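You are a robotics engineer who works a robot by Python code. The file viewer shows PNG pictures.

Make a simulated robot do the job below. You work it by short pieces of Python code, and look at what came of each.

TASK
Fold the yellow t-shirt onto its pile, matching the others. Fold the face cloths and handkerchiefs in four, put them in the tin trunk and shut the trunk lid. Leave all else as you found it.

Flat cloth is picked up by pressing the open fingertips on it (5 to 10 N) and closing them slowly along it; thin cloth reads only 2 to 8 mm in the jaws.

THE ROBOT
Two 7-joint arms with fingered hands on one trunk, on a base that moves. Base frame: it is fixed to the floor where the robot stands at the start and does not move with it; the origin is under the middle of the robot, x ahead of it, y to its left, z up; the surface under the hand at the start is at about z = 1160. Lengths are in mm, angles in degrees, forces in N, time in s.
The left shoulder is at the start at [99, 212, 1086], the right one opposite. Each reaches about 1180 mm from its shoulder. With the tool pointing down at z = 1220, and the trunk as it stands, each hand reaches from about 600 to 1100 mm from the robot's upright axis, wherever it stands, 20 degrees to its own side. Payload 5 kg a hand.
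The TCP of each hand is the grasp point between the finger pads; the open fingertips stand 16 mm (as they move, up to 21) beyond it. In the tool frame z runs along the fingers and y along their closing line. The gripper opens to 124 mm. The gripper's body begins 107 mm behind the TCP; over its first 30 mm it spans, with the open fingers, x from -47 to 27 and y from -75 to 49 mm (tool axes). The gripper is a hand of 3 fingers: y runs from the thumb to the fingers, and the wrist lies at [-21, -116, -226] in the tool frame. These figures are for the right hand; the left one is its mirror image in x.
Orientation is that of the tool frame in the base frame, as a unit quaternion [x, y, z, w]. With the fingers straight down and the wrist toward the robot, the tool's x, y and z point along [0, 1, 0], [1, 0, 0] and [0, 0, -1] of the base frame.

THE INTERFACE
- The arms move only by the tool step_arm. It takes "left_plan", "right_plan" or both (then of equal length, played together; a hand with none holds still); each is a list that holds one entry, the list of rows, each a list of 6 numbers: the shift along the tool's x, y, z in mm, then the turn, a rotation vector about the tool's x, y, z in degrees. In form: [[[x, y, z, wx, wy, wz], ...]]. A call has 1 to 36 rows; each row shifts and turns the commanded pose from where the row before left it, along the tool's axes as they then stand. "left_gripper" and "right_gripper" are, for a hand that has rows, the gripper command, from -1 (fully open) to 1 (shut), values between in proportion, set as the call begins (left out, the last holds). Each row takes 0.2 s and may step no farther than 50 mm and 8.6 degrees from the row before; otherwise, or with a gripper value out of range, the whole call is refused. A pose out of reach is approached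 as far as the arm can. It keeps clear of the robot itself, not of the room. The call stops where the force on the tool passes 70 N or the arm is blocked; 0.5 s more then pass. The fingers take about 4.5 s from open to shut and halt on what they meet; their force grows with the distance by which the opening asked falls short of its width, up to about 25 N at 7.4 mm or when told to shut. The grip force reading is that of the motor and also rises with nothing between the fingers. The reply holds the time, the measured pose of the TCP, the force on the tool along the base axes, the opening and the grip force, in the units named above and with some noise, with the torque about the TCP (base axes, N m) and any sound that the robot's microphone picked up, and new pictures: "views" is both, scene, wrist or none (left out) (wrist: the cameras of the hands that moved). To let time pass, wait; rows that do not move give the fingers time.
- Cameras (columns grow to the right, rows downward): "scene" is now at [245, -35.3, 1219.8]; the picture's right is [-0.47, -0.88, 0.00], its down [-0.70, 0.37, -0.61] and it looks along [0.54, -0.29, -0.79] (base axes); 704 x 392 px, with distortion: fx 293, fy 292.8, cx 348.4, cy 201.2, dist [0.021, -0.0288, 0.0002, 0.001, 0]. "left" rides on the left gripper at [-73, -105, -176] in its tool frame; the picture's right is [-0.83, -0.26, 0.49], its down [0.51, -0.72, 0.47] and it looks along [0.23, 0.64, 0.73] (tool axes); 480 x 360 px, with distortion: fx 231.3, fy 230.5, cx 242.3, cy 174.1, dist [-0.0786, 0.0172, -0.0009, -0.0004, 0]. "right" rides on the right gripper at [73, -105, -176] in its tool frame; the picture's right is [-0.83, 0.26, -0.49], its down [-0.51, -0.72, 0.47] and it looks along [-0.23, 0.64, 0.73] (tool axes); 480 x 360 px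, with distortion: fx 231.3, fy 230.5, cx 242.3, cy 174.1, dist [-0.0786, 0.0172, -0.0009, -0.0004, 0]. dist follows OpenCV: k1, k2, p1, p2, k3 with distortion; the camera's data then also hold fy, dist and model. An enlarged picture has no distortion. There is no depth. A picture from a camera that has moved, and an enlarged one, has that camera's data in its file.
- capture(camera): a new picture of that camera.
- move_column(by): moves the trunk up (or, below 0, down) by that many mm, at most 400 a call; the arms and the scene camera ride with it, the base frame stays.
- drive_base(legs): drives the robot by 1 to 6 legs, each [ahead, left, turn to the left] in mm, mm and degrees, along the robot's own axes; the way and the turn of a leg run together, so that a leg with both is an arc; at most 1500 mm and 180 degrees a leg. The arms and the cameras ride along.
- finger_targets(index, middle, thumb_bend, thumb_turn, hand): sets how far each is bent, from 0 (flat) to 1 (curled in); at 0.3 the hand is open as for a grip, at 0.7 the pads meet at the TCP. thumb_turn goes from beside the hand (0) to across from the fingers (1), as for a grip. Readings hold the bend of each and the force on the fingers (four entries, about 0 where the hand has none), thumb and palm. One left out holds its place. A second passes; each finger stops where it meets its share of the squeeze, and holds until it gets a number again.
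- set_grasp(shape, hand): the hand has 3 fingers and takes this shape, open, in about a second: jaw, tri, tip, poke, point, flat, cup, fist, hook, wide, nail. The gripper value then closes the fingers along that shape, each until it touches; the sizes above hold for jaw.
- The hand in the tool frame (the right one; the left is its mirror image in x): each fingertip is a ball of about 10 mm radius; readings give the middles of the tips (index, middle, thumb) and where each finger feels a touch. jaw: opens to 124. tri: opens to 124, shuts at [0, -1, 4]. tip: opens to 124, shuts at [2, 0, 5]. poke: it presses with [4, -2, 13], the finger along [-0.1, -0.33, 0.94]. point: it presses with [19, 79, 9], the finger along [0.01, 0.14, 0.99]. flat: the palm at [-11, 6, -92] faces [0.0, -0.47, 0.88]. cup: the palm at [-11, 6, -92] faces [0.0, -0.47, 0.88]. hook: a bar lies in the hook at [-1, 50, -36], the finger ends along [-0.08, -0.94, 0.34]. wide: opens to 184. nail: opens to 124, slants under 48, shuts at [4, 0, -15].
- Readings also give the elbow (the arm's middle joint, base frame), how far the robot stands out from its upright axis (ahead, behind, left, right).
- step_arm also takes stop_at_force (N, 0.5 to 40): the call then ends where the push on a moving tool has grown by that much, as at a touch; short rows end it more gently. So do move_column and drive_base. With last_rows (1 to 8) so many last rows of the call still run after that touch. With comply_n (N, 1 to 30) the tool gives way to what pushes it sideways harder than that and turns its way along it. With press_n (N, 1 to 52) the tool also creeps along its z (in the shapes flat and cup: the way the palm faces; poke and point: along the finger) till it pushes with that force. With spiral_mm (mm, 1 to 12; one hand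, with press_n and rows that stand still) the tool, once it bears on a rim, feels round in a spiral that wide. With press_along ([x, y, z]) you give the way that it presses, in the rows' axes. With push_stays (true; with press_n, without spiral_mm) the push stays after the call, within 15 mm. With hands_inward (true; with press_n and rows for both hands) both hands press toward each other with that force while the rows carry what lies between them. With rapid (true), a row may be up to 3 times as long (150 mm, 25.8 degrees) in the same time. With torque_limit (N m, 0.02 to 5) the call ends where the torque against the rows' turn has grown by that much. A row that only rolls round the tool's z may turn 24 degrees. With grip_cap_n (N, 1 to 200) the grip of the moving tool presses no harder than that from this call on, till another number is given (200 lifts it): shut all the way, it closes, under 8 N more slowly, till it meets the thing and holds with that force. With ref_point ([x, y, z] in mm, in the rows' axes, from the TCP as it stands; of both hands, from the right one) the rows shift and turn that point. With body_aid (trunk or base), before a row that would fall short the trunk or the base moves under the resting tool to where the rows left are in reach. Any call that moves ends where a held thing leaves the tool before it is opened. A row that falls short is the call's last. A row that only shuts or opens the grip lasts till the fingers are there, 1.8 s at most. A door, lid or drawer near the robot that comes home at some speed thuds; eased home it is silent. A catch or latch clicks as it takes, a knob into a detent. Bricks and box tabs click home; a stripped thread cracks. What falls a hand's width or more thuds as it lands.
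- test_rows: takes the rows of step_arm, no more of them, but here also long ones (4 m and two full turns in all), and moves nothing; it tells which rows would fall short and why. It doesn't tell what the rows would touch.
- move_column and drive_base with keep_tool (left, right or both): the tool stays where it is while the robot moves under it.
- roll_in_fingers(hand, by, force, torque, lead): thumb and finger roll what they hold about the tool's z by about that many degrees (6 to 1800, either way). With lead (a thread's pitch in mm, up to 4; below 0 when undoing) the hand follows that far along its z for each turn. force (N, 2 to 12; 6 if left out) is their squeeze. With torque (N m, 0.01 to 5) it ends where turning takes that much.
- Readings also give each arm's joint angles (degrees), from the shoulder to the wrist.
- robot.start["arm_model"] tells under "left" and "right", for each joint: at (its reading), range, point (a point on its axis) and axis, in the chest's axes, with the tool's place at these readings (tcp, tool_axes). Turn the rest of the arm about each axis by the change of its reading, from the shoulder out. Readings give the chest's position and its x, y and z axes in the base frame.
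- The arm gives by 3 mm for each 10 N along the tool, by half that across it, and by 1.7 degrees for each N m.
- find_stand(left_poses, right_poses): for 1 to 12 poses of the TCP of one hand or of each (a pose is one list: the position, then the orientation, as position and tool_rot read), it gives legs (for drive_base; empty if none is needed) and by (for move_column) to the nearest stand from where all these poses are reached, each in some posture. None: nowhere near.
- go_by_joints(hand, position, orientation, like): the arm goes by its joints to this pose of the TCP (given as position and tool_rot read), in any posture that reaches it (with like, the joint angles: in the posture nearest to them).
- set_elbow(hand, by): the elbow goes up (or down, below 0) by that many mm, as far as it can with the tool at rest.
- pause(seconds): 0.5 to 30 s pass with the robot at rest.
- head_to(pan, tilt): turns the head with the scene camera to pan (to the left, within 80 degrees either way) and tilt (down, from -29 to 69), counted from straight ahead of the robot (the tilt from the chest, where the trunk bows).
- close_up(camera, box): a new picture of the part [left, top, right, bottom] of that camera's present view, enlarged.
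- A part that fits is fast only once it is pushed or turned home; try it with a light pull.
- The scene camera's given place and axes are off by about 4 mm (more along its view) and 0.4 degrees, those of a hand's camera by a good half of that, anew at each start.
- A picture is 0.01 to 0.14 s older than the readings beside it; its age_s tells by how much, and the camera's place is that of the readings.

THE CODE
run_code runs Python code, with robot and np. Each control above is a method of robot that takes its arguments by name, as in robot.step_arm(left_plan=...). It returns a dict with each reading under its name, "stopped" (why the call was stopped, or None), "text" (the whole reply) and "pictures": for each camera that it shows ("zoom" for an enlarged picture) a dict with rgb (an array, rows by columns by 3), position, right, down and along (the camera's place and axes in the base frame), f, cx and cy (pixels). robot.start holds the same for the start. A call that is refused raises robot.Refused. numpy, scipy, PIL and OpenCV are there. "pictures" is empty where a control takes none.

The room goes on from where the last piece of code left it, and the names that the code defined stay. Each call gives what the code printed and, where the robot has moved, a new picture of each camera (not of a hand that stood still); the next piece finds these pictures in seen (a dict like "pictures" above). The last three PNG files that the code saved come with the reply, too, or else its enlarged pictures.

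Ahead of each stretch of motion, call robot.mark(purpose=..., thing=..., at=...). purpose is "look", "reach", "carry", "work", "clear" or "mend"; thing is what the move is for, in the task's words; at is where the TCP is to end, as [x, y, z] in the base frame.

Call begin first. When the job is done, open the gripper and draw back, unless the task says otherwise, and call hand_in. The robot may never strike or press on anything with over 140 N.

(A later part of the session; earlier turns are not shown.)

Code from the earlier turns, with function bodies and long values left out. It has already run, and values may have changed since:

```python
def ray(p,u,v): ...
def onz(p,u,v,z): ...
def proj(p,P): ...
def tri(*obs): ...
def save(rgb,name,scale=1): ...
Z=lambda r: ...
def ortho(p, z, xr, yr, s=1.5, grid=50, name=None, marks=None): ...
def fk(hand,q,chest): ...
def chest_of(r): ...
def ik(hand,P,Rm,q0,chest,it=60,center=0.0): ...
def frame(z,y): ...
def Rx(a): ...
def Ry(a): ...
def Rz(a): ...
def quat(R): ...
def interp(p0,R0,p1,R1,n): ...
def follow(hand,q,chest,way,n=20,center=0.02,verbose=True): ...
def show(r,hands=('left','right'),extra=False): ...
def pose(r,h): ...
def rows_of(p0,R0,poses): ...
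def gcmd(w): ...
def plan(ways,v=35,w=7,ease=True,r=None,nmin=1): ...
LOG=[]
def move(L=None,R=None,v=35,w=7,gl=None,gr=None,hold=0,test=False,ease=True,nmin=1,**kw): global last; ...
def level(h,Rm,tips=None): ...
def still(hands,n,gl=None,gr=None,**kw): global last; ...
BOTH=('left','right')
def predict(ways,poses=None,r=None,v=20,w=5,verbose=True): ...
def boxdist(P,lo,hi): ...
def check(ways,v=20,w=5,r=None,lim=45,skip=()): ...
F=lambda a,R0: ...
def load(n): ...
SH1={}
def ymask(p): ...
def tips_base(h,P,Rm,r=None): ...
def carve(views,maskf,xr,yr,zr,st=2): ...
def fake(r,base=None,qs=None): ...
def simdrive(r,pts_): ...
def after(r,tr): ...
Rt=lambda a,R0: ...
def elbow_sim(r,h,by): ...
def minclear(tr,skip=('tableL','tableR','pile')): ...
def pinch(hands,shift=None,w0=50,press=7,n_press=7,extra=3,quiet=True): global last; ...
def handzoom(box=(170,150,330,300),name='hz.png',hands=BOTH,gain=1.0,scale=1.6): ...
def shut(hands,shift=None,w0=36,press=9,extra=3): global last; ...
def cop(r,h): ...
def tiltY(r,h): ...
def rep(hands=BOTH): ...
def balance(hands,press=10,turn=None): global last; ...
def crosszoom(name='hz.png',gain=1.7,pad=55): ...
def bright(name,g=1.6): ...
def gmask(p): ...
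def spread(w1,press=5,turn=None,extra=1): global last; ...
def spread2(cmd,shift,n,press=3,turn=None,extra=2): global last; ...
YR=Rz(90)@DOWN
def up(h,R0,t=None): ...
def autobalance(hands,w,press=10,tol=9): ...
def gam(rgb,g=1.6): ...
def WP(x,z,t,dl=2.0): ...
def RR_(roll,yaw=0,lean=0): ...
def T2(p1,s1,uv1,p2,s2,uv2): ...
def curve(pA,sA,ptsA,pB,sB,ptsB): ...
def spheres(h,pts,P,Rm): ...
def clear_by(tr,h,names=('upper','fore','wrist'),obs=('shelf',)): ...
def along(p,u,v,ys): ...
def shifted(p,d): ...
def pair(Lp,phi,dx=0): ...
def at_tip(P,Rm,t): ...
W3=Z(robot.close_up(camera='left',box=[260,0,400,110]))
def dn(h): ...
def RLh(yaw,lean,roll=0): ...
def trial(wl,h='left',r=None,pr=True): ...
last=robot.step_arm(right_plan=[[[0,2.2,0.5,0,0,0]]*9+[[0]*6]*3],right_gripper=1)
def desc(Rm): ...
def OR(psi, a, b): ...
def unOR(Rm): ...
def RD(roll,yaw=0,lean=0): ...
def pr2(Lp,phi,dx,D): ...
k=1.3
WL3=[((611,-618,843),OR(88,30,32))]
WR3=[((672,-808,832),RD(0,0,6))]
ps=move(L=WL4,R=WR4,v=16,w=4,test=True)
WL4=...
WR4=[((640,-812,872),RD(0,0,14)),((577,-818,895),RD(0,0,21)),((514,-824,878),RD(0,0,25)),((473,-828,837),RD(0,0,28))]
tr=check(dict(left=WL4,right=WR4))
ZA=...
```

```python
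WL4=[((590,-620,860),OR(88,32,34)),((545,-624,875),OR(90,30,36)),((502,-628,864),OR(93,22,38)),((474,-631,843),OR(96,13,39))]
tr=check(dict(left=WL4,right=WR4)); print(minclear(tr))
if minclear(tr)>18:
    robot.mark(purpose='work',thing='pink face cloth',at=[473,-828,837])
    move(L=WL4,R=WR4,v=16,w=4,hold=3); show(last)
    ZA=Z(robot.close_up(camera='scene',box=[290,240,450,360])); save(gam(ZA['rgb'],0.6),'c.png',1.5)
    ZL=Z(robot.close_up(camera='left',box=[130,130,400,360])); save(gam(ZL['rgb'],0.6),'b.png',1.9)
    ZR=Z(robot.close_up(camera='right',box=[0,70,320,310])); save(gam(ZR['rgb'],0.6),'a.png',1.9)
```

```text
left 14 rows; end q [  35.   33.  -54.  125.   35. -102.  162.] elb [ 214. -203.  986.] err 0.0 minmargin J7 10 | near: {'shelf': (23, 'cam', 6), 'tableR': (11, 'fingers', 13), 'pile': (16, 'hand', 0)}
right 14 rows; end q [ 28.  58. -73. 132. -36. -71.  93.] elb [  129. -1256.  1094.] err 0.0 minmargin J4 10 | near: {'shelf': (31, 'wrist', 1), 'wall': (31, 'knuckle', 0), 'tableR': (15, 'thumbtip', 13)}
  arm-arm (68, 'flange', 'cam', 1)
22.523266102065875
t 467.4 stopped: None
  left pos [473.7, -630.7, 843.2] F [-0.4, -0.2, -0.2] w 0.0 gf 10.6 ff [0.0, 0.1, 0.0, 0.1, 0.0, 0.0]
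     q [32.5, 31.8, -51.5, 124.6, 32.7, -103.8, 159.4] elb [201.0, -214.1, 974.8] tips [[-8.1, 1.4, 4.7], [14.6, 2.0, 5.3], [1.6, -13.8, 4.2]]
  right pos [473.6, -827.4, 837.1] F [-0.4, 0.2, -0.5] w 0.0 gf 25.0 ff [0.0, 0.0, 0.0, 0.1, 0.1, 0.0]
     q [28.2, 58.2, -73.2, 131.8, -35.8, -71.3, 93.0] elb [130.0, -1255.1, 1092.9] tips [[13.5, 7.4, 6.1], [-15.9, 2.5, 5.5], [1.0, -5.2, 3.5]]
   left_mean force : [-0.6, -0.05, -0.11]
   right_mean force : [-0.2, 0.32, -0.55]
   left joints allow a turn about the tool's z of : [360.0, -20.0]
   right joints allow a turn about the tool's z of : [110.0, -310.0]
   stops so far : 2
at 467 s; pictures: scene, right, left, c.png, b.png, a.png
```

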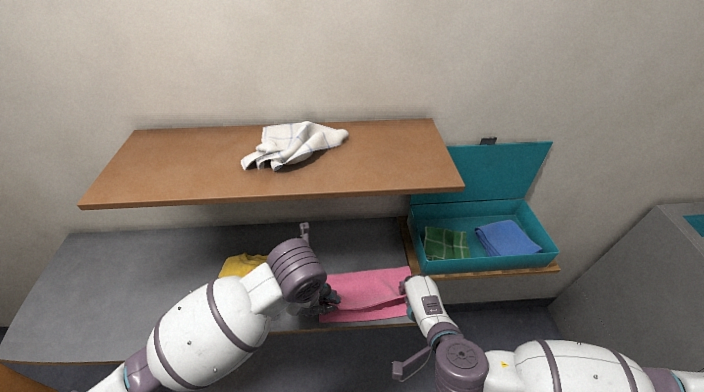

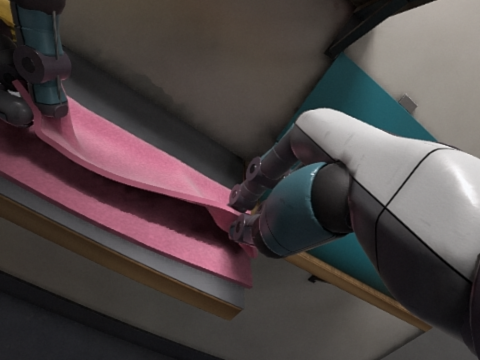

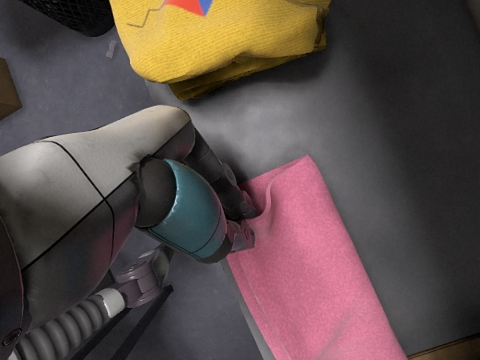

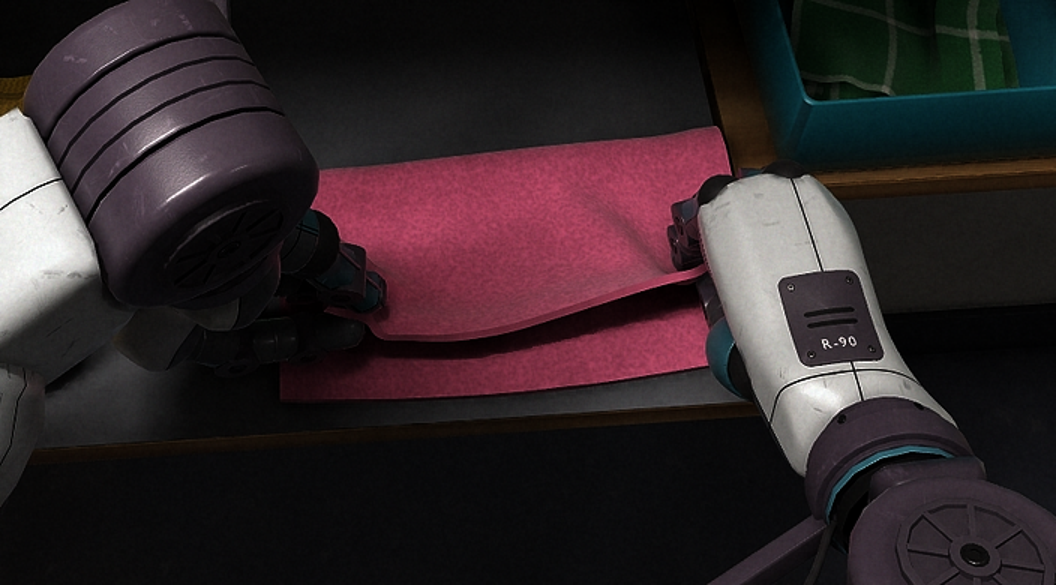

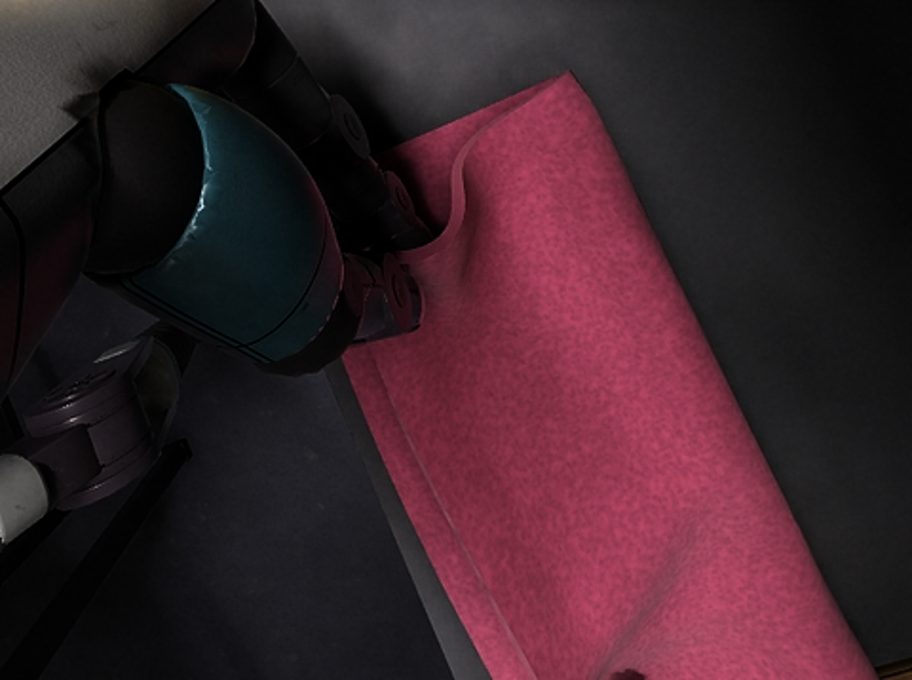

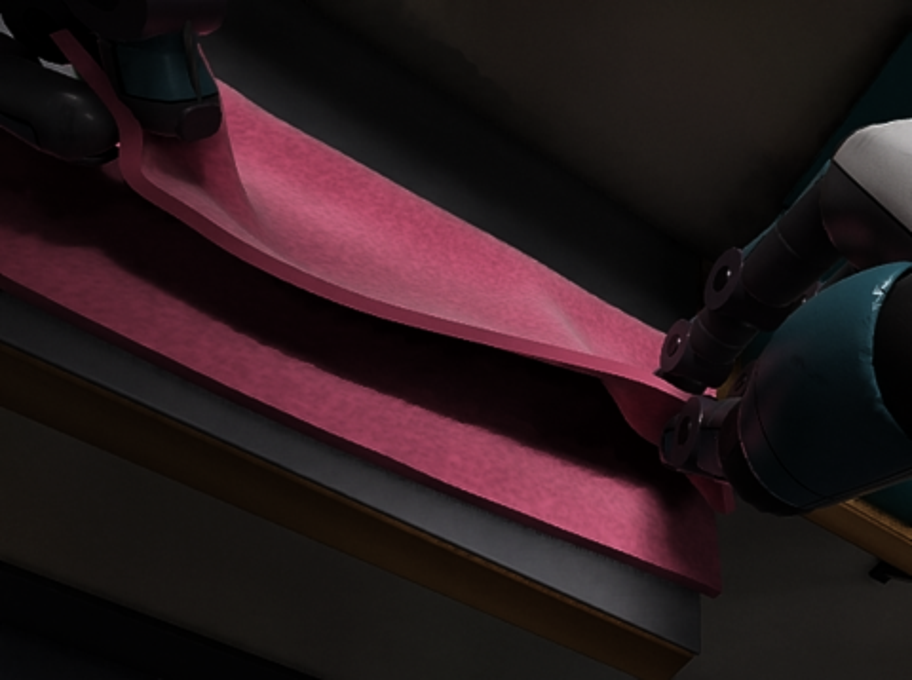

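```python
k=1.5
for uv in ((320,170),(400,162),(520,148),(620,138),(718,127)): print('fold',onz(ZA,uv[0]/k,uv[1]/k,810).round())
for uv in ((281,401),(400,397),(520,391),(620,380),(700,368)): print('near',onz(ZA,uv[0]/k,uv[1]/k,805).round())
print('L fold end',onz(ZL,570/1.9,72/1.9,808).round())
print('top edge mid',T2(ZA,1.5,(385,336),ZR,1.9,(135,175)))
```

```text
fold [ 567. -628.  810.]
fold [ 569. -673.  810.]
fold [ 574. -741.  810.]
fold [ 577. -799.  810.]
fold [ 581. -856.  810.]
near [ 441. -607.  805.]
near [ 440. -666.  805.]
near [ 439. -727.  805.]
near [ 442. -778.  805.]
near [ 445. -820.  805.]
L fold end [ 560. -599.  808.]
top edge mid (array([ 456., -658.,  833.]), 3.7)
at 467 s; pictures: none, as the robot has not moved
```

```python
move(L=[((471,-630,838),OR(96,13,39))],R=[((465,-828,833),RD(0,0,30))],v=6,w=3,nmin=2)
robot.mark(purpose='clear',thing='pink face cloth',at=[440,-822,880])
still(BOTH,6,gl=gcmd(30),gr=gcmd(30)); show(last)
handzoom()
```

```text
t 470.6 stopped: None
  left pos [471.5, -629.7, 837.9] F [-0.5, -0.2, -0.1] w 31.7 gf 0.0 ff [0.0, 0.0, 0.0, 0.0, 0.1, 0.1]
     q [32.0, 32.0, -51.7, 124.4, 32.3, -103.2, 159.2] elb [196.8, -213.0, 974.0] tips [[-8.3, 23.9, 4.7], [15.4, 24.4, 4.8], [0.2, -24.9, 3.3]]
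  right pos [465.2, -828.4, 832.8] F [-0.1, 0.2, -0.2] w 30.4 gf 0.1 ff [0.0, 0.1, 0.0, 0.0, 0.1, 0.0]
     q [26.4, 58.1, -73.7, 131.3, -40.3, -71.5, 94.8] elb [121.0, -1254.8, 1090.2] tips [[8.6, 23.5, 4.9], [-15.1, 24.2, 4.2], [0.5, -25.9, 3.4]]
   left_mean force : [-0.53, -0.12, -0.12]
   right_mean force : [-0.01, 0.37, -0.24]
   left joints allow a turn about the tool's z of : [360.0, -20.0]
   right joints allow a turn about the tool's z of : [120.0, -310.0]
   stops so far : 2
at 471 s; pictures: scene, right, left, hz.png
```

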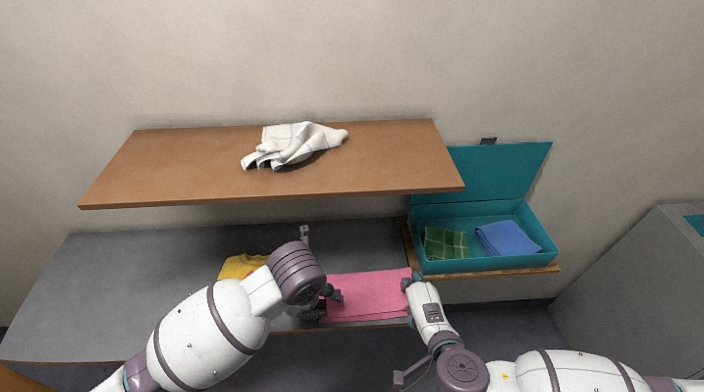

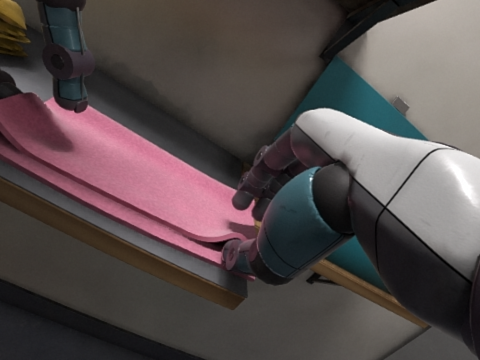

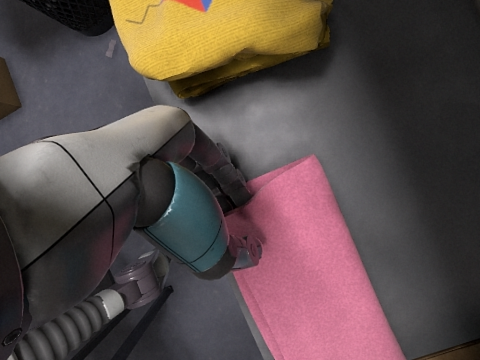

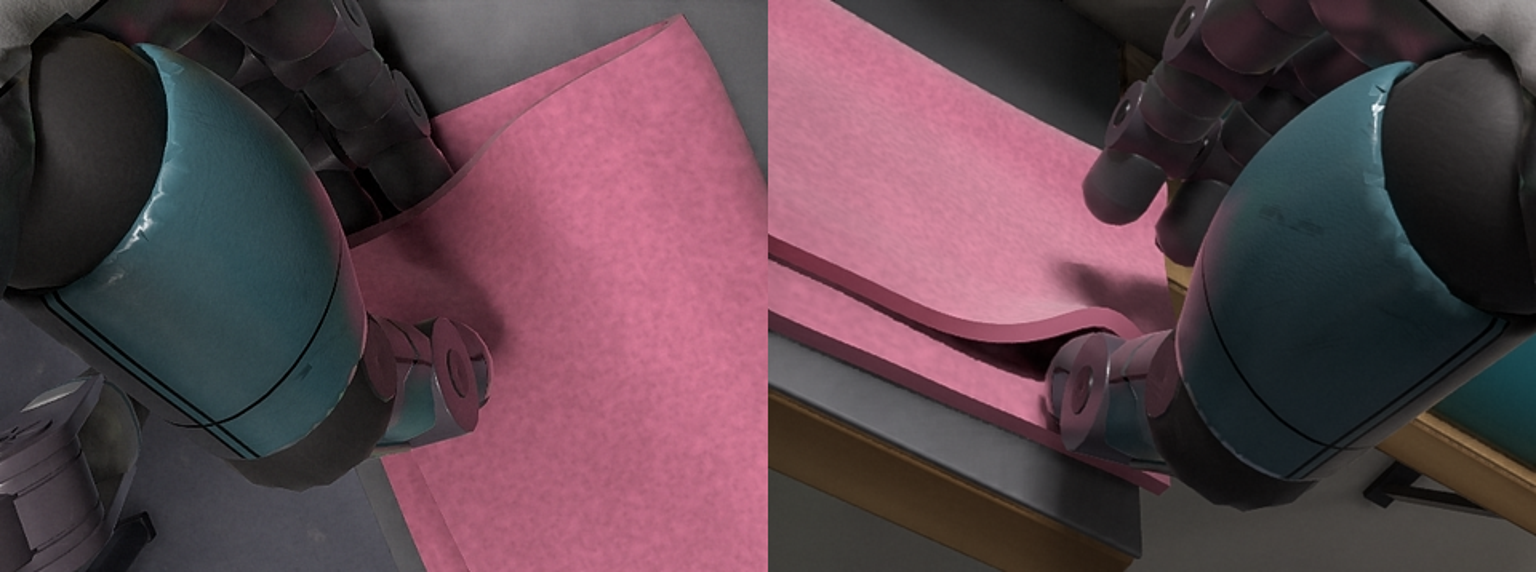

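```python
WL=[((466,-613,848),OR(96,13,39)),((455,-592,895),OR(90,12,38)),((450,-545,955),OR(60,12,35))]
WR=[((448,-827,840),RD(0,0,29)),((448,-812,880),RD(0,12,18)),((478,-775,900),RD(0,50,6))]
tr=check(dict(left=WL,right=WR)); print(minclear(tr))
move(L=WL,R=WR,v=[12,20,28],w=7,hold=1); show(last)
ZA=Z(robot.close_up(camera='scene',box=[290,240,450,360])); save(gam(ZA['rgb'],0.6),'c.png',1.5)
```

```text
left 14 rows; end q [ 37.  51. -55. 143.  26. -96. 138.] elb [ 187.  -87. 1079.] err 7.5 minmargin J4 1 | near: {'shelf': (20, 'cam', 5), 'tableR': (9, 'fingers', 0), 'pile': (-4, 'knuckle', 4)}
right 14 rows; end q [ 62.  65. -83. 131.  37. -39.  30.] elb [  222. -1285.  1214.] err 0.0 minmargin J4 4 | near: {'tableR': (12, 'thumbtip', 0)}
  arm-arm (154, 'thumbtip', 'knuckle', 0)
20.163639434252786
t 473.6 stopped: None
  left pos [450.4, -544.9, 955.1] F [-0.4, -0.1, 0.0] w 31.7 gf 0.1 ff [0.0, 0.1, 0.0, 0.1, 0.1, 0.1]
     q [36.7, 51.2, -53.6, 143.9, 25.7, -96.1, 137.0] elb [185.0, -87.9, 1076.0] tips [[-7.8, 24.4, 3.6], [15.4, 24.4, 4.8], [0.2, -24.9, 3.3]]
  right pos [477.7, -774.8, 900.7] F [-0.2, -0.2, -0.3] w 30.4 gf 0.1 ff [0.0, 0.0, 0.0, 0.0, 0.0, 0.1]
     q [61.1, 65.4, -82.4, 131.7, 36.9, -39.5, 29.9] elb [219.0, -1285.8, 1212.0] tips [[8.6, 23.5, 4.9], [-15.1, 24.2, 4.2], [0.5, -25.9, 3.4]]
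   left joints allow a turn about the tool's z of : [0.0, -40.0]
   right joints allow a turn about the tool's z of : [90.0, -240.0]
   stops so far : 2
at 474 s; pictures: scene, right, left, c.png
```

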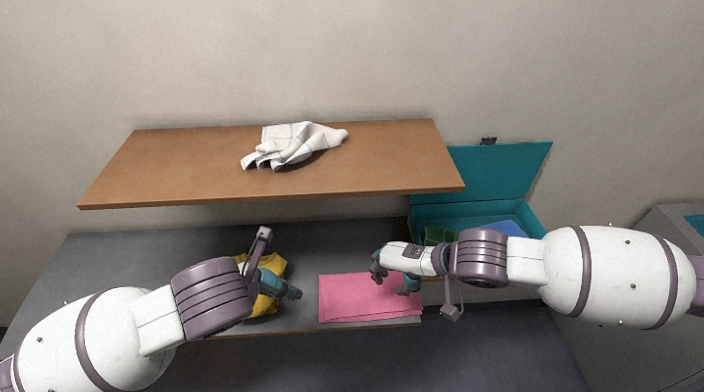

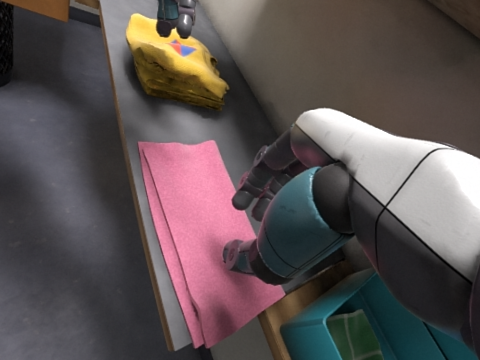

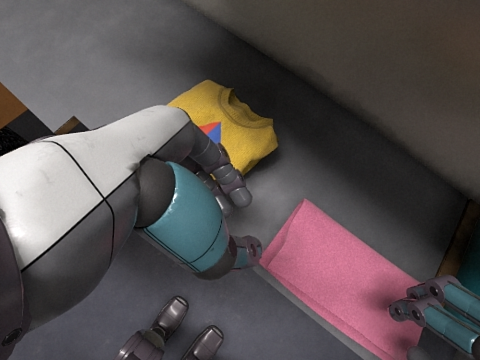

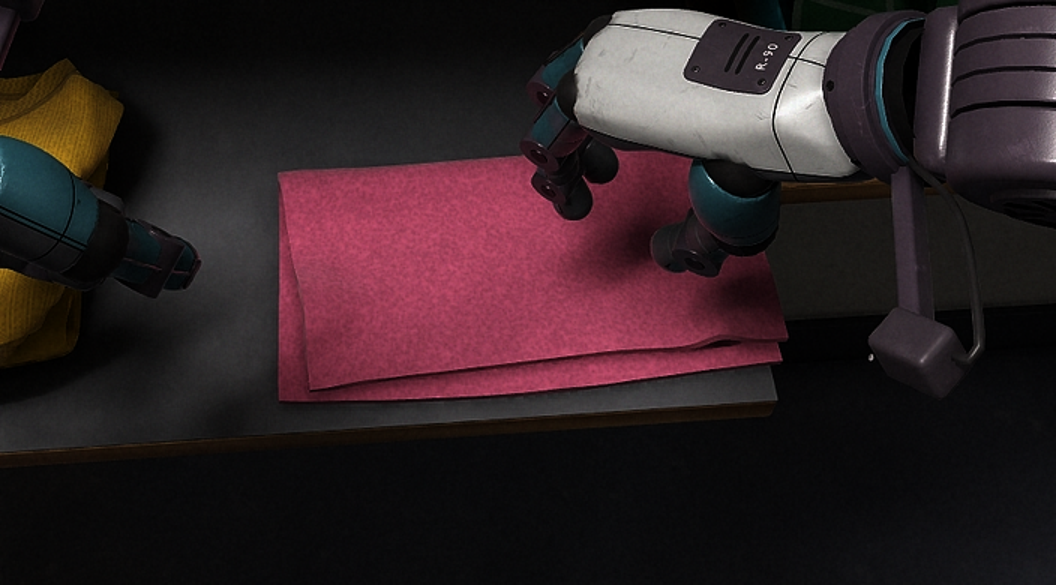

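```python
for nm,uv,z in (('nl',(279,401),805),('nl2',(310,389),811),('fl',(279,172),810),('nr',(781,361),805),('nr2',(788,337),811),('nm',(530,391),805),('fm',(510,154),810)): print(nm,onz(ZA,uv[0]/k,uv[1]/k,z).round())
SR=seen['right']
for nm,uv,z in (('nl',(138,142),805),('fl',(215,141),810),('fr',(286,293),810),('nr',(195,347),805),('nr2',(207,348),811)): print('R',nm,onz(SR,*uv,z).round())
ZP=Z(robot.close_up(camera='right',box=[110,0,250,125])); save(gam(ZP['rgb'],0.7),'a.png',1.6)
Rp=Rz(3)@YR
tr=check(dict(right=[((494,-745,862),Rz(-8)@YR),((500,-732,827),Rp)])); r1=after(last,tr)
WU=[((493,-732,838),RR_(0,3,1)),((474,-735,868),RR_(4,0,3)),((453,-742,905),RR_(7,-6,4)),((443,-765,942),RR_(10,-18,4)),((445,-800,950),RR_(10,-32,3))]
tr=check(dict(right=WU),r=r1); r2=after(r1,tr)
```

```text
nl [ 442. -606.  805.]
nl2 [ 444. -622.  811.]
fl [ 567. -605.  810.]
nr [ 447. -862.  805.]
nr2 [ 456. -866.  811.]
nm [ 439. -732.  805.]
fm [ 571. -735.  810.]
R nl [ 436. -603.  805.]
R fl [ 564. -597.  810.]
R fr [ 575. -857.  810.]
R nr [ 440. -861.  805.]
R nr2 [ 449. -866.  811.]
right 10 rows; end q [ 75.  51. -96. 111.  88. -40. -41.] elb [  332. -1213.  1207.] err 0.0 minmargin J4 13 | near: {'shelf': (3, 'wrist', 6), 'tableR': (12, 'fingers', 9)}
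  arm-arm (127, 'thumbtip', 'hand', 8)
right 11 rows; end q [ 65.  75. -85. 137.  45. -30.  17.] elb [  171. -1319.  1265.] err 0.0 minmargin J4 7 | near: {'shelf': (12, 'fore', 0), 'tableR': (18, 'fingers', 0)}
  arm-arm (102, 'thumbtip', 'knuckle', 4)
at 474 s; pictures: a.png
```

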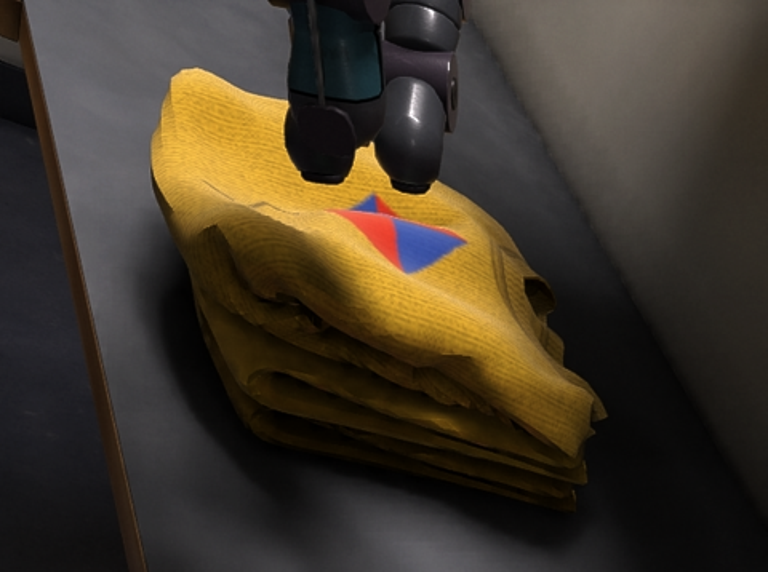

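```python
WA=[((492,-745,862),RR_(2,-16,7)),((501,-731,828),RR_(0,3,0))]
tr=check(dict(right=WA))
if minclear(tr)>9:
    robot.mark(purpose='reach',thing='pink face cloth',at=[501,-731,820])
    move(R=WA,v=[22,12],w=7,gr=gcmd(56)); show(last,['right'])
    still(['right'],6,press_n=9,grip_cap_n=16); rep(['right']); show(last,['right'])
    handzoom(hands=('right',))
```

```text
right 11 rows; end q [  80.   50. -102.  111.   90.  -37.  -41.] elb [  345. -1210.  1227.] err 0.0 minmargin J4 13 | near: {'shelf': (3, 'fore', 10), 'tableR': (13, 'fingers', 10)}
  arm-arm (126, 'thumbtip', 'hand', 7)
at 474 s; pictures: none, as the robot has not moved
```

```python
r0=elbow_sim(last,'right',-80); print(np.round(r0['right_joint angles']))
WA=[((492,-745,862),RR_(0,-14,6)),((501,-731,828),RR_(0,3,0))]
tr=check(dict(right=WA),r=r0)
if minclear(tr)>12:
    robot.mark(purpose='reach',thing='pink face cloth',at=[501,-731,820])
    last=robot.set_elbow(hand='right',by=-80); LOG.append(last); show(last,['right'])
    tr=check(dict(right=WA))
    if minclear(tr)>12:
        move(R=WA,v=[22,12],w=7,gr=gcmd(56)); show(last,['right'])
        still(['right'],6,press_n=9,grip_cap_n=16); rep(['right']); show(last,['right'])
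        handzoom(hands=('right',))
```

```text
[ 36.  61. -53. 132.  43. -48.  15.]
right 10 rows; end q [ 53.  49. -69. 111.  80. -56. -43.] elb [  275. -1204.  1113.] err 0.0 minmargin J4 13 | near: {'shelf': (21, 'wrist', 7), 'tableR': (13, 'fingers', 9)}
  arm-arm (125, 'thumbtip', 'hand', 7)
t 475.2 stopped: None
  right pos [477.5, -774.6, 901.1] F [0.1, 0.0, -0.2] w 30.4 gf 0.1 ff [0.0, 0.1, 0.0, 0.0, 0.0, 0.0]
     q [38.3, 61.5, -56.3, 131.6, 42.4, -46.7, 16.9] elb [172.0, -1272.2, 1142.0] tips [[8.6, 23.5, 4.9], [-15.1, 24.2, 4.2], [0.5, -25.9, 3.4]]
   stops so far : 2
right 10 rows; end q [ 55.  49. -72. 111.  81. -54. -43.] elb [  280. -1206.  1124.] err 0.0 minmargin J4 13 | near: {'shelf': (21, 'wrist', 7), 'tableR': (13, 'fingers', 9)}
  arm-arm (125, 'thumbtip', 'hand', 7)
t 477.2 stopped: None
  right pos [500.2, -731.2, 827.4] F [0.1, 0.7, -0.3] w 54.6 gf 0.0 ff [0.0, 0.1, 0.1, 0.0, 0.0, 0.0]
     q [54.4, 49.2, -70.7, 111.2, 80.4, -54.5, -43.1] elb [277.9, -1205.1, 1120.0] tips [[8.6, 38.4, 5.3], [-14.9, 38.3, 5.3], [-0.2, -39.3, 4.1]]
   right joints allow a turn about the tool's z of : [190.0, -170.0]
   stops so far : 2
[('right', 'cop', [-2.9, 7.7, 9.3], 'tilt 0.11', 'z', 818.9, 'ff', [0.0, 0.1, 0.0, 0.0, 0.1])]
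t 478.8 stopped: None
  right pos [500.1, -730.3, 818.9] F [-0.9, -0.2, 9.3] w 55.9 gf 0.0 ff [0.0, 0.1, 0.0, 0.0, 0.1, 0.1]
     q [53.8, 48.9, -70.8, 110.4, 80.2, -53.9, -43.8] elb [277.0, -1203.1, 1116.0] tips [[8.1, 38.3, 4.7], [-16.3, 36.9, 5.0], [-0.2, -39.3, 4.1]]
   left_mean force : [-0.57, -0.06, -0.2]
   right_mean force : [-0.46, 0.27, 5.2]
   right joints allow a turn about the tool's z of : [190.0, -170.0]
   stops so far : 2
at 479 s; pictures: scene, right, hz.png
```

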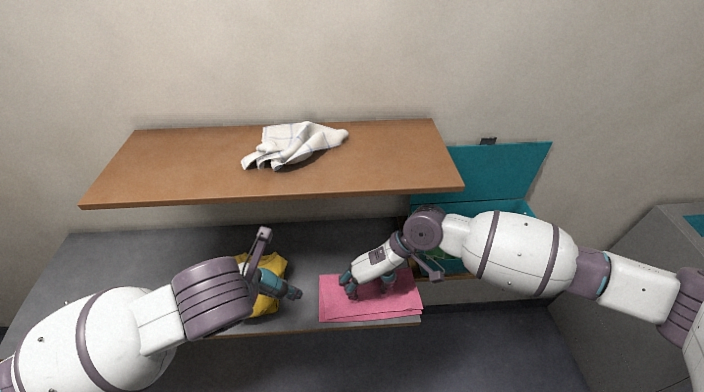

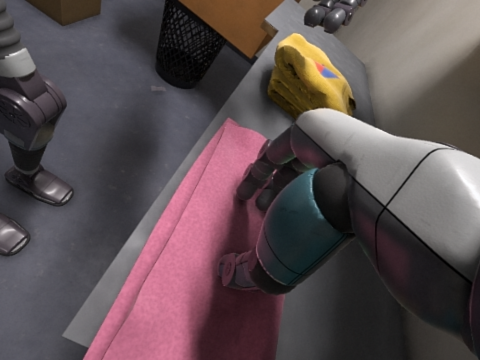

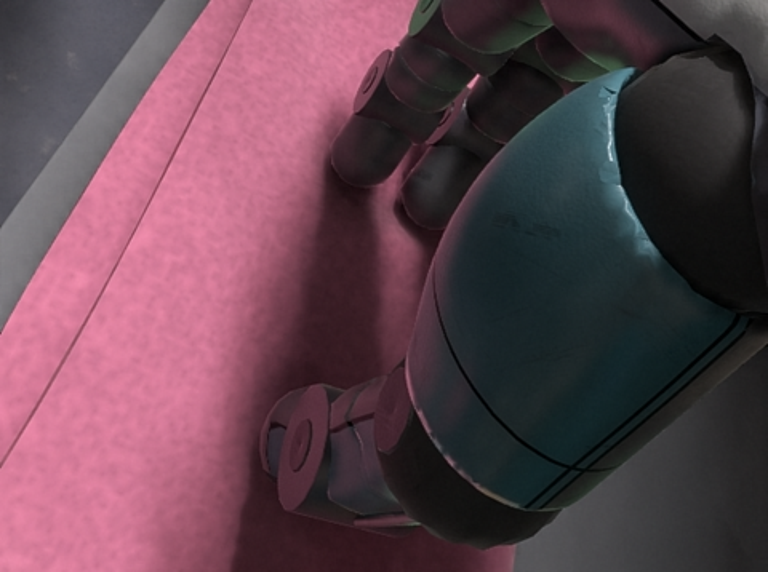

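```python
robot.mark(purpose='work',thing='pink face cloth',at=[500,-731,819])
shut(['right'],w0=56,press=9,extra=4)
handzoom(hands=('right',))
ZA=Z(robot.close_up(camera='scene',box=[290,240,450,360])); save(gam(ZA['rgb'],0.6),'c.png',1.5)
```

```text
t 484.6 stopped: None
  right pos [501.1, -731.6, 819.1] F [-0.6, -0.8, 8.9] w 0.8 gf 16.2 ff [0.0, 0.0, 0.1, 0.0, 0.0, 0.1]
     q [53.9, 48.9, -70.7, 110.4, 80.0, -54.0, -43.6] elb [277.0, -1203.1, 1116.0] tips [[7.9, 6.6, 5.3], [-15.4, 6.1, 5.6], [-0.1, -18.5, 3.9]]
   left_mean force : [-0.57, -0.01, -0.23]
   right_mean force : [-0.49, -0.73, 8.77]
   right joints allow a turn about the tool's z of : [190.0, -170.0]
   stops so far : 2
at 485 s; pictures: scene, right, hz.png, c.png
```

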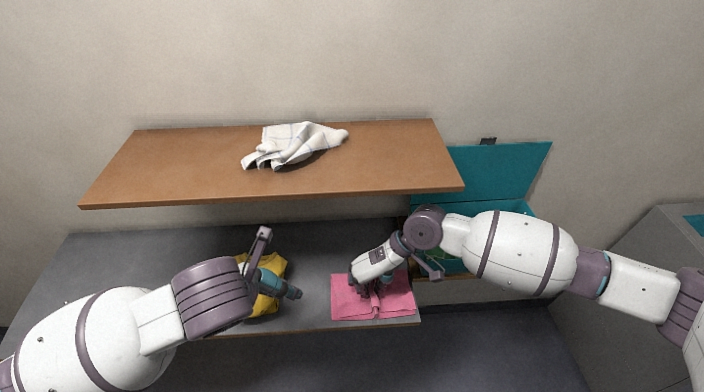

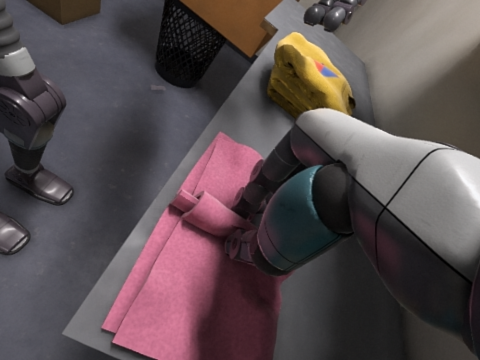

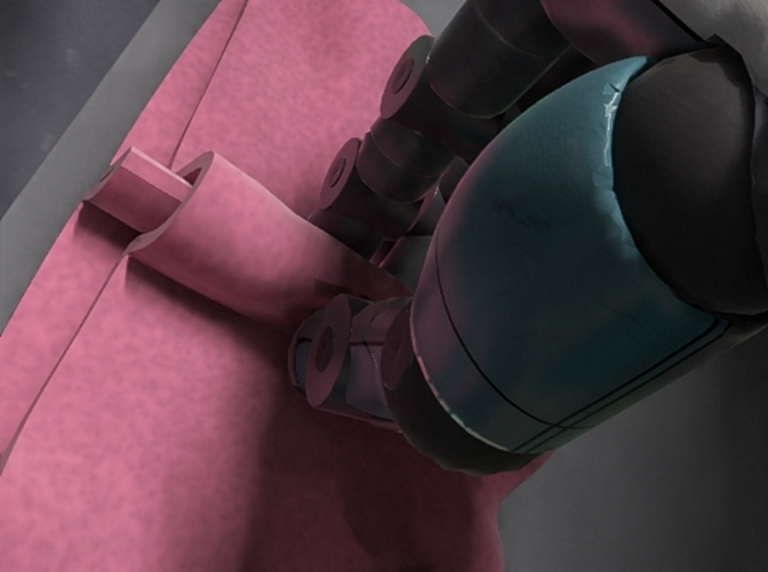

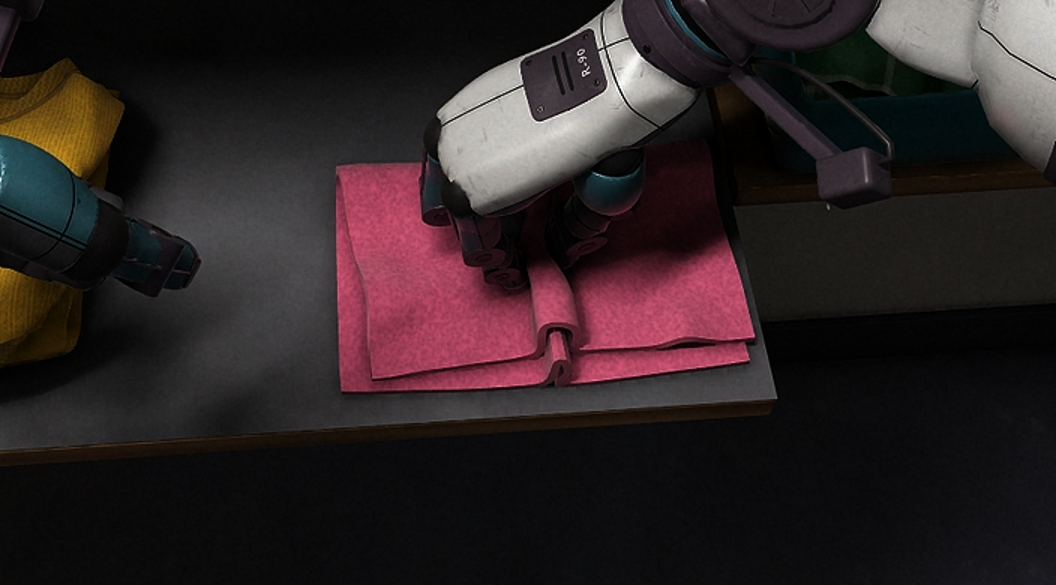

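```python
WU=[((494,-732,836),RR_(0,3,1)),((474,-735,868),RR_(4,0,3)),((453,-742,905),RR_(7,-6,4)),((443,-765,942),RR_(10,-18,4)),((445,-800,950),RR_(10,-32,3))]
tr=check(dict(right=WU))
if minclear(tr)>12:
    robot.mark(purpose='carry',thing='pink face cloth',at=[445,-800,950])
    move(R=WU,v=[9,14,16,18,18],w=6,hold=2); show(last,['right'])
    ZA=Z(robot.close_up(camera='scene',box=[330,170,590,350])); save(gam(ZA['rgb'],0.6),'c.png',1.5)
    ZL=Z(robot.close_up(camera='left',box=[280,180,480,360])); save(gam(ZL['rgb'],0.6),'b.png',1.5)
    handzoom(box=(120,130,360,330),hands=('right',))
```

```text
right 12 rows; end q [ 39.  72. -57. 137.  51. -36.   7.] elb [  139. -1313.  1215.] err 0.0 minmargin J4 7 | near: {'shelf': (12, 'wrist', 2), 'tableR': (11, 'fingers', 0)}
  arm-arm (103, 'thumbtip', 'knuckle', 4)
  ! right off by 3.5 mm 0.6 deg
t 487.9 stopped: None
  right pos [445.4, -799.8, 946.5] F [-0.2, 0.4, -0.7] w 0.3 gf 15.9 ff [0.0, 0.0, 0.0, 0.1, 0.1, 0.0]
     q [38.3, 71.8, -56.0, 136.8, 51.7, -35.4, 5.8] elb [137.9, -1312.0, 1211.0] tips [[7.9, 6.6, 5.3], [-15.8, 6.7, 5.7], [-2.9, -17.2, 4.1]]
   left_mean force : [-0.4, -0.02, -0.41]
   right_mean force : [-0.05, 0.1, -0.67]
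   right joints allow a turn about the tool's z of : [30.0, -240.0]
   stops so far : 2
at 489 s; pictures: scene, right, c.png, b.png, hz.png
```

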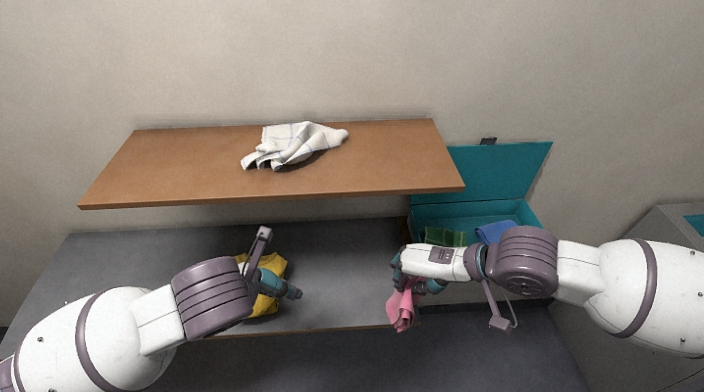

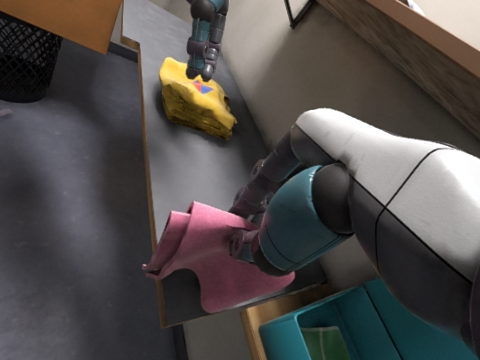

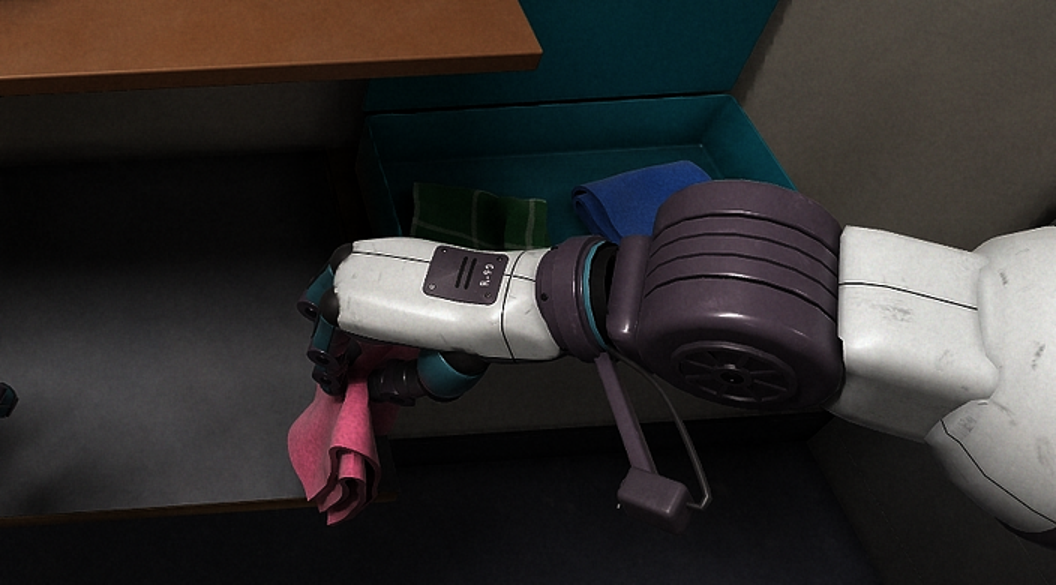

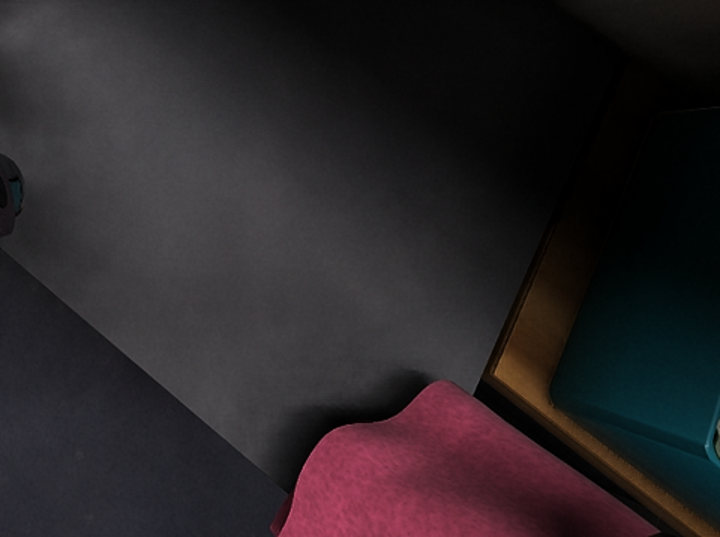

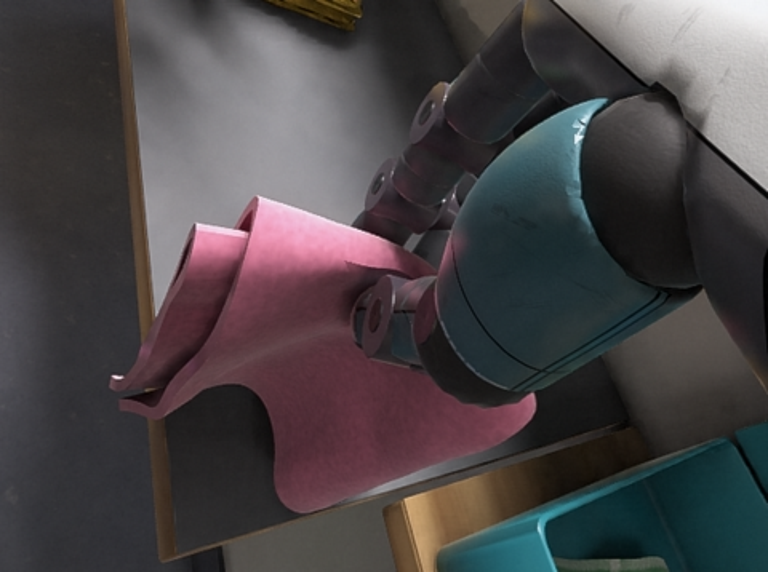

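```python
ZW=Z(robot.close_up(camera='scene',box=[235,110,355,180])); save(ZW['rgb'],'w1.png',2)
for nm in ('SW','W3'):
    p=globals()[nm]; print(nm,np.round(p['position']),np.round(p['along'],2),p['rgb'].shape)
save(W3['rgb'],'w2.png',2); save(SH1['white']['rgb'],'w3.png',2); print(np.round(SH1['white']['position']),np.round(ZW['position']))
```

```text
SW [ 151. -660. 1527.] [ 0.7 -0.  -0.7] (390, 704, 3)
W3 [ 501. -246. 1418.] [ 0.6 -0.2 -0.7] (358, 480, 3)
[  41. -246. 1243.] [ 150. -660. 1528.]
at 489 s; pictures: w1.png, w2.png, w3.png
```

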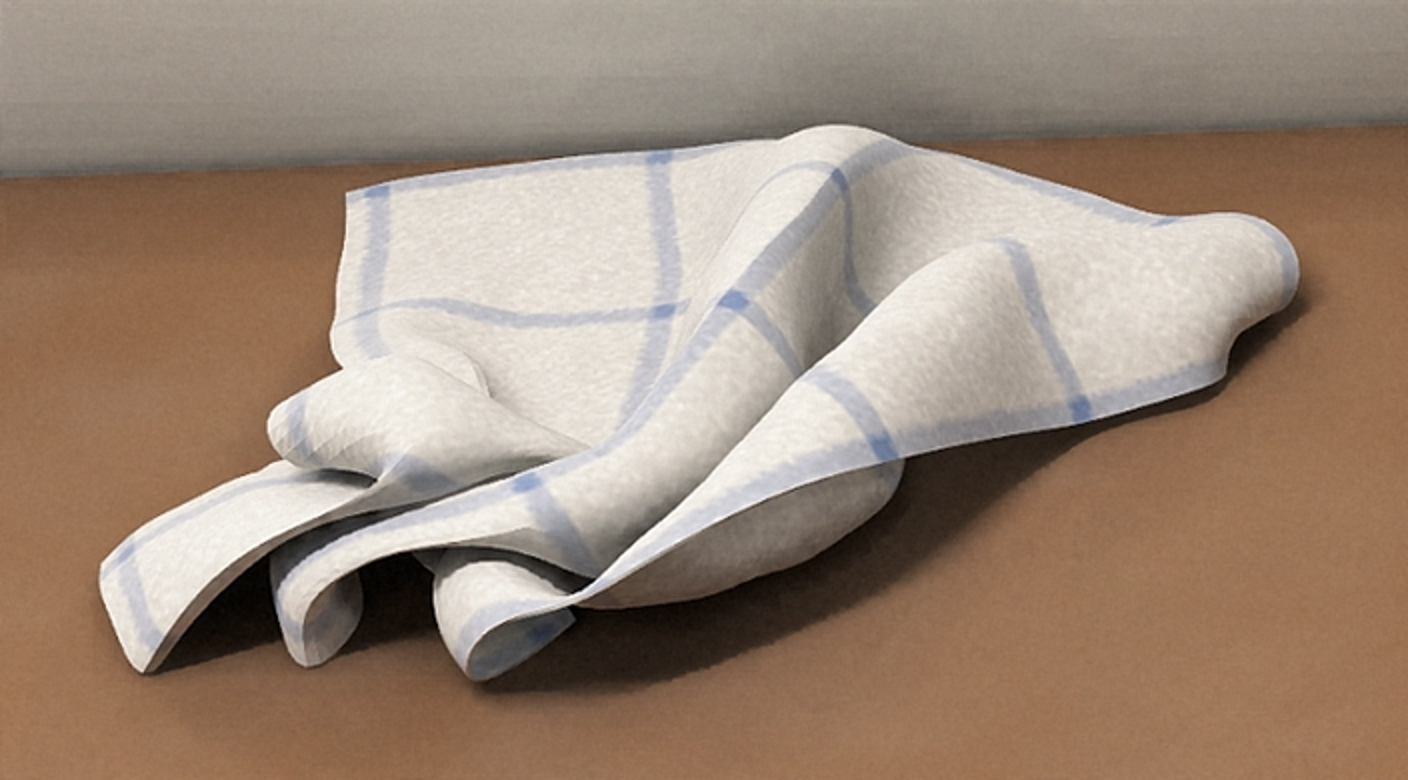

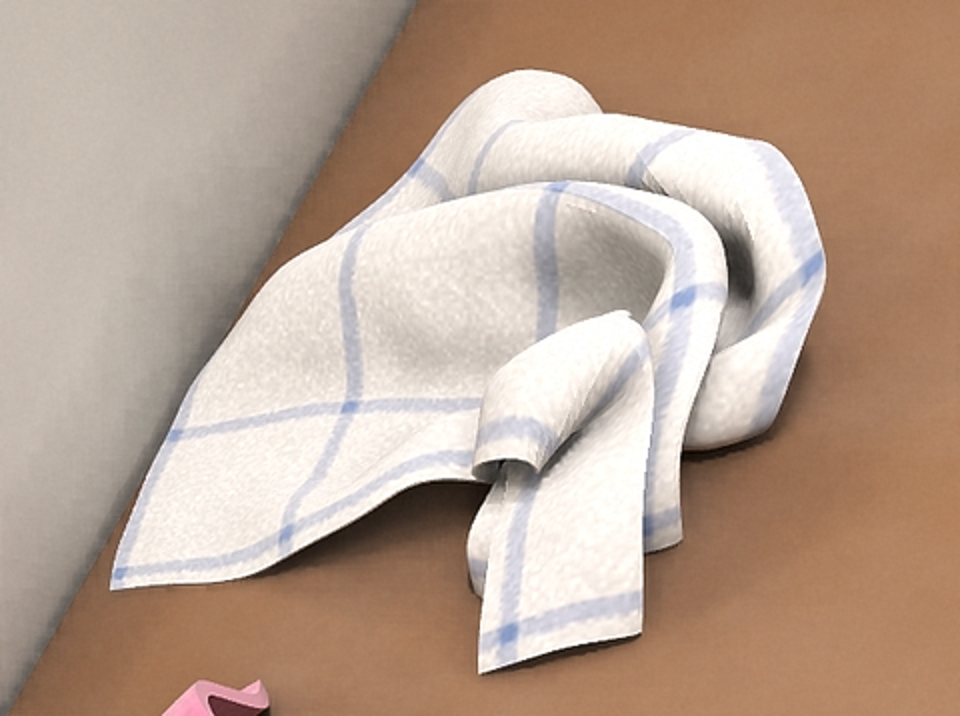

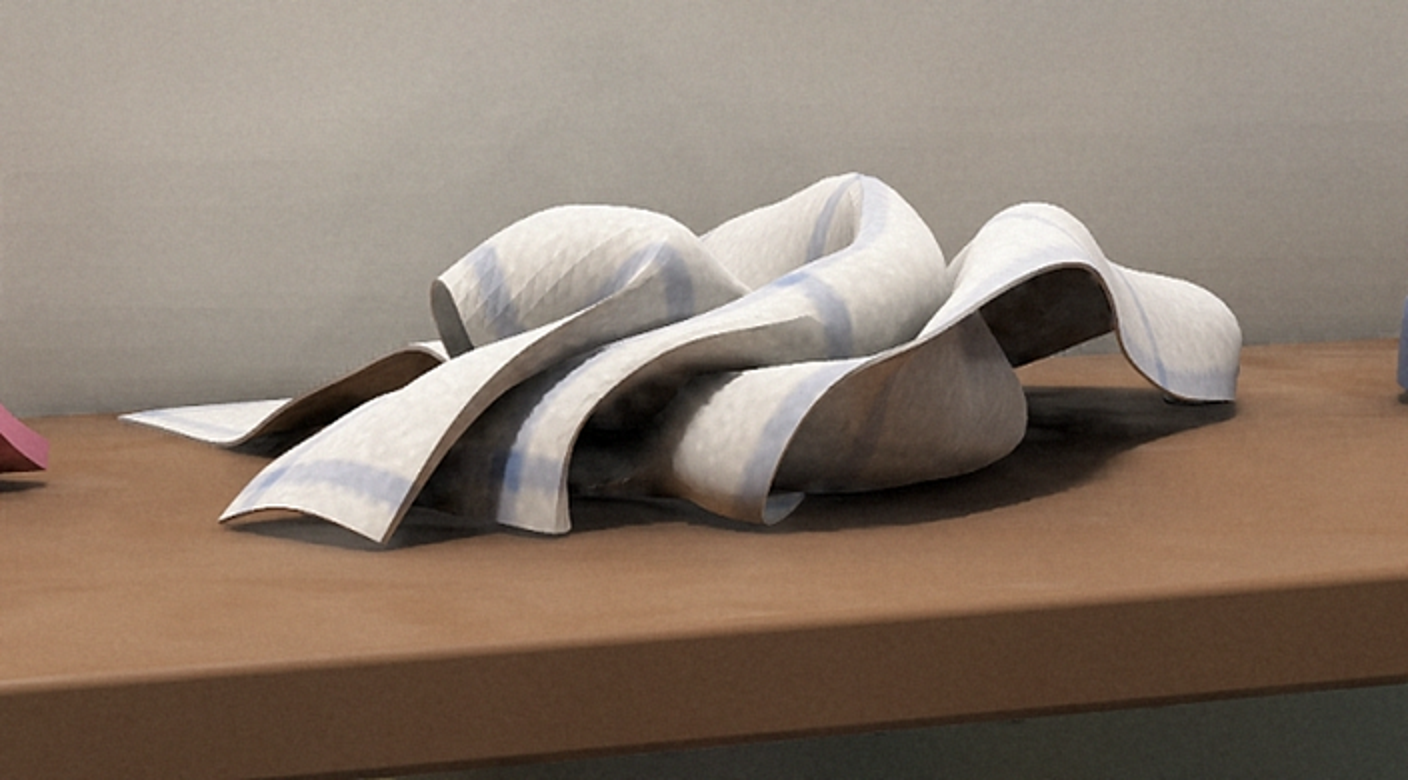

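```python
H=SH1['white']
print('W2 corner',T2(ZW,2,(100,578),H,2,(220,521)),T2(ZW,2,(100,578),W3,2,(479,672)),T2(H,2,(220,521),W3,2,(479,672)))
print('W2 cross',T2(ZW,2,(124,557),W3,2,(508,635)),T2(ZW,2,(124,557),H,2,(283,470)))
print('front fold pt',T2(ZW,2,(143,671),H,2,(385,542)),T2(ZW,2,(143,671),W3,2,(641,632)))
print('W3 tip',T2(ZW,2,(577,617),H,2,(804,495)))
print('W3 bottom',T2(ZW,2,(478,681),H,2,(767,523)))
print('W3 stripe',T2(ZW,2,(892,456),W3,2,(822,255)))
print('second fold bottom',T2(ZW,2,(306,665),H,2,(567,531)),T2(ZW,2,(306,665),W3,2,(680,541)))
print('W1',T2(ZW,2,(346,193),H,2,(120,417)),T2(ZW,2,(346,193),W3,2,(111,588)))
ZW2=Z(robot.close_up(camera='scene',box=[238,140,298,175])); save(ZW2['rgb'],'w1.png',2)
```

```text
W2 corner (array([ 632., -471., 1159.]), 1.7) (array([ 635., -472., 1157.]), 2.3) (array([ 636., -471., 1160.]), 0.4)
W2 cross (array([ 630., -478., 1164.]), 1.0) (array([ 627., -479., 1166.]), 0.9)
front fold pt (array([ 602., -485., 1160.]), 0.7) (array([ 603., -485., 1159.]), 0.5)
W3 tip (array([ 612., -559., 1161.]), 0.9)
W3 bottom (array([ 595., -544., 1160.]), 0.4)
W3 stripe (array([ 610., -611., 1174.]), 17.3)
second fold bottom (array([ 601., -514., 1160.]), 0.3) (array([ 604., -513., 1159.]), 0.5)
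W1 (array([ 756., -498., 1160.]), 0.7) (array([ 758., -499., 1159.]), 1.5)
at 489 s; pictures: w1.png
```

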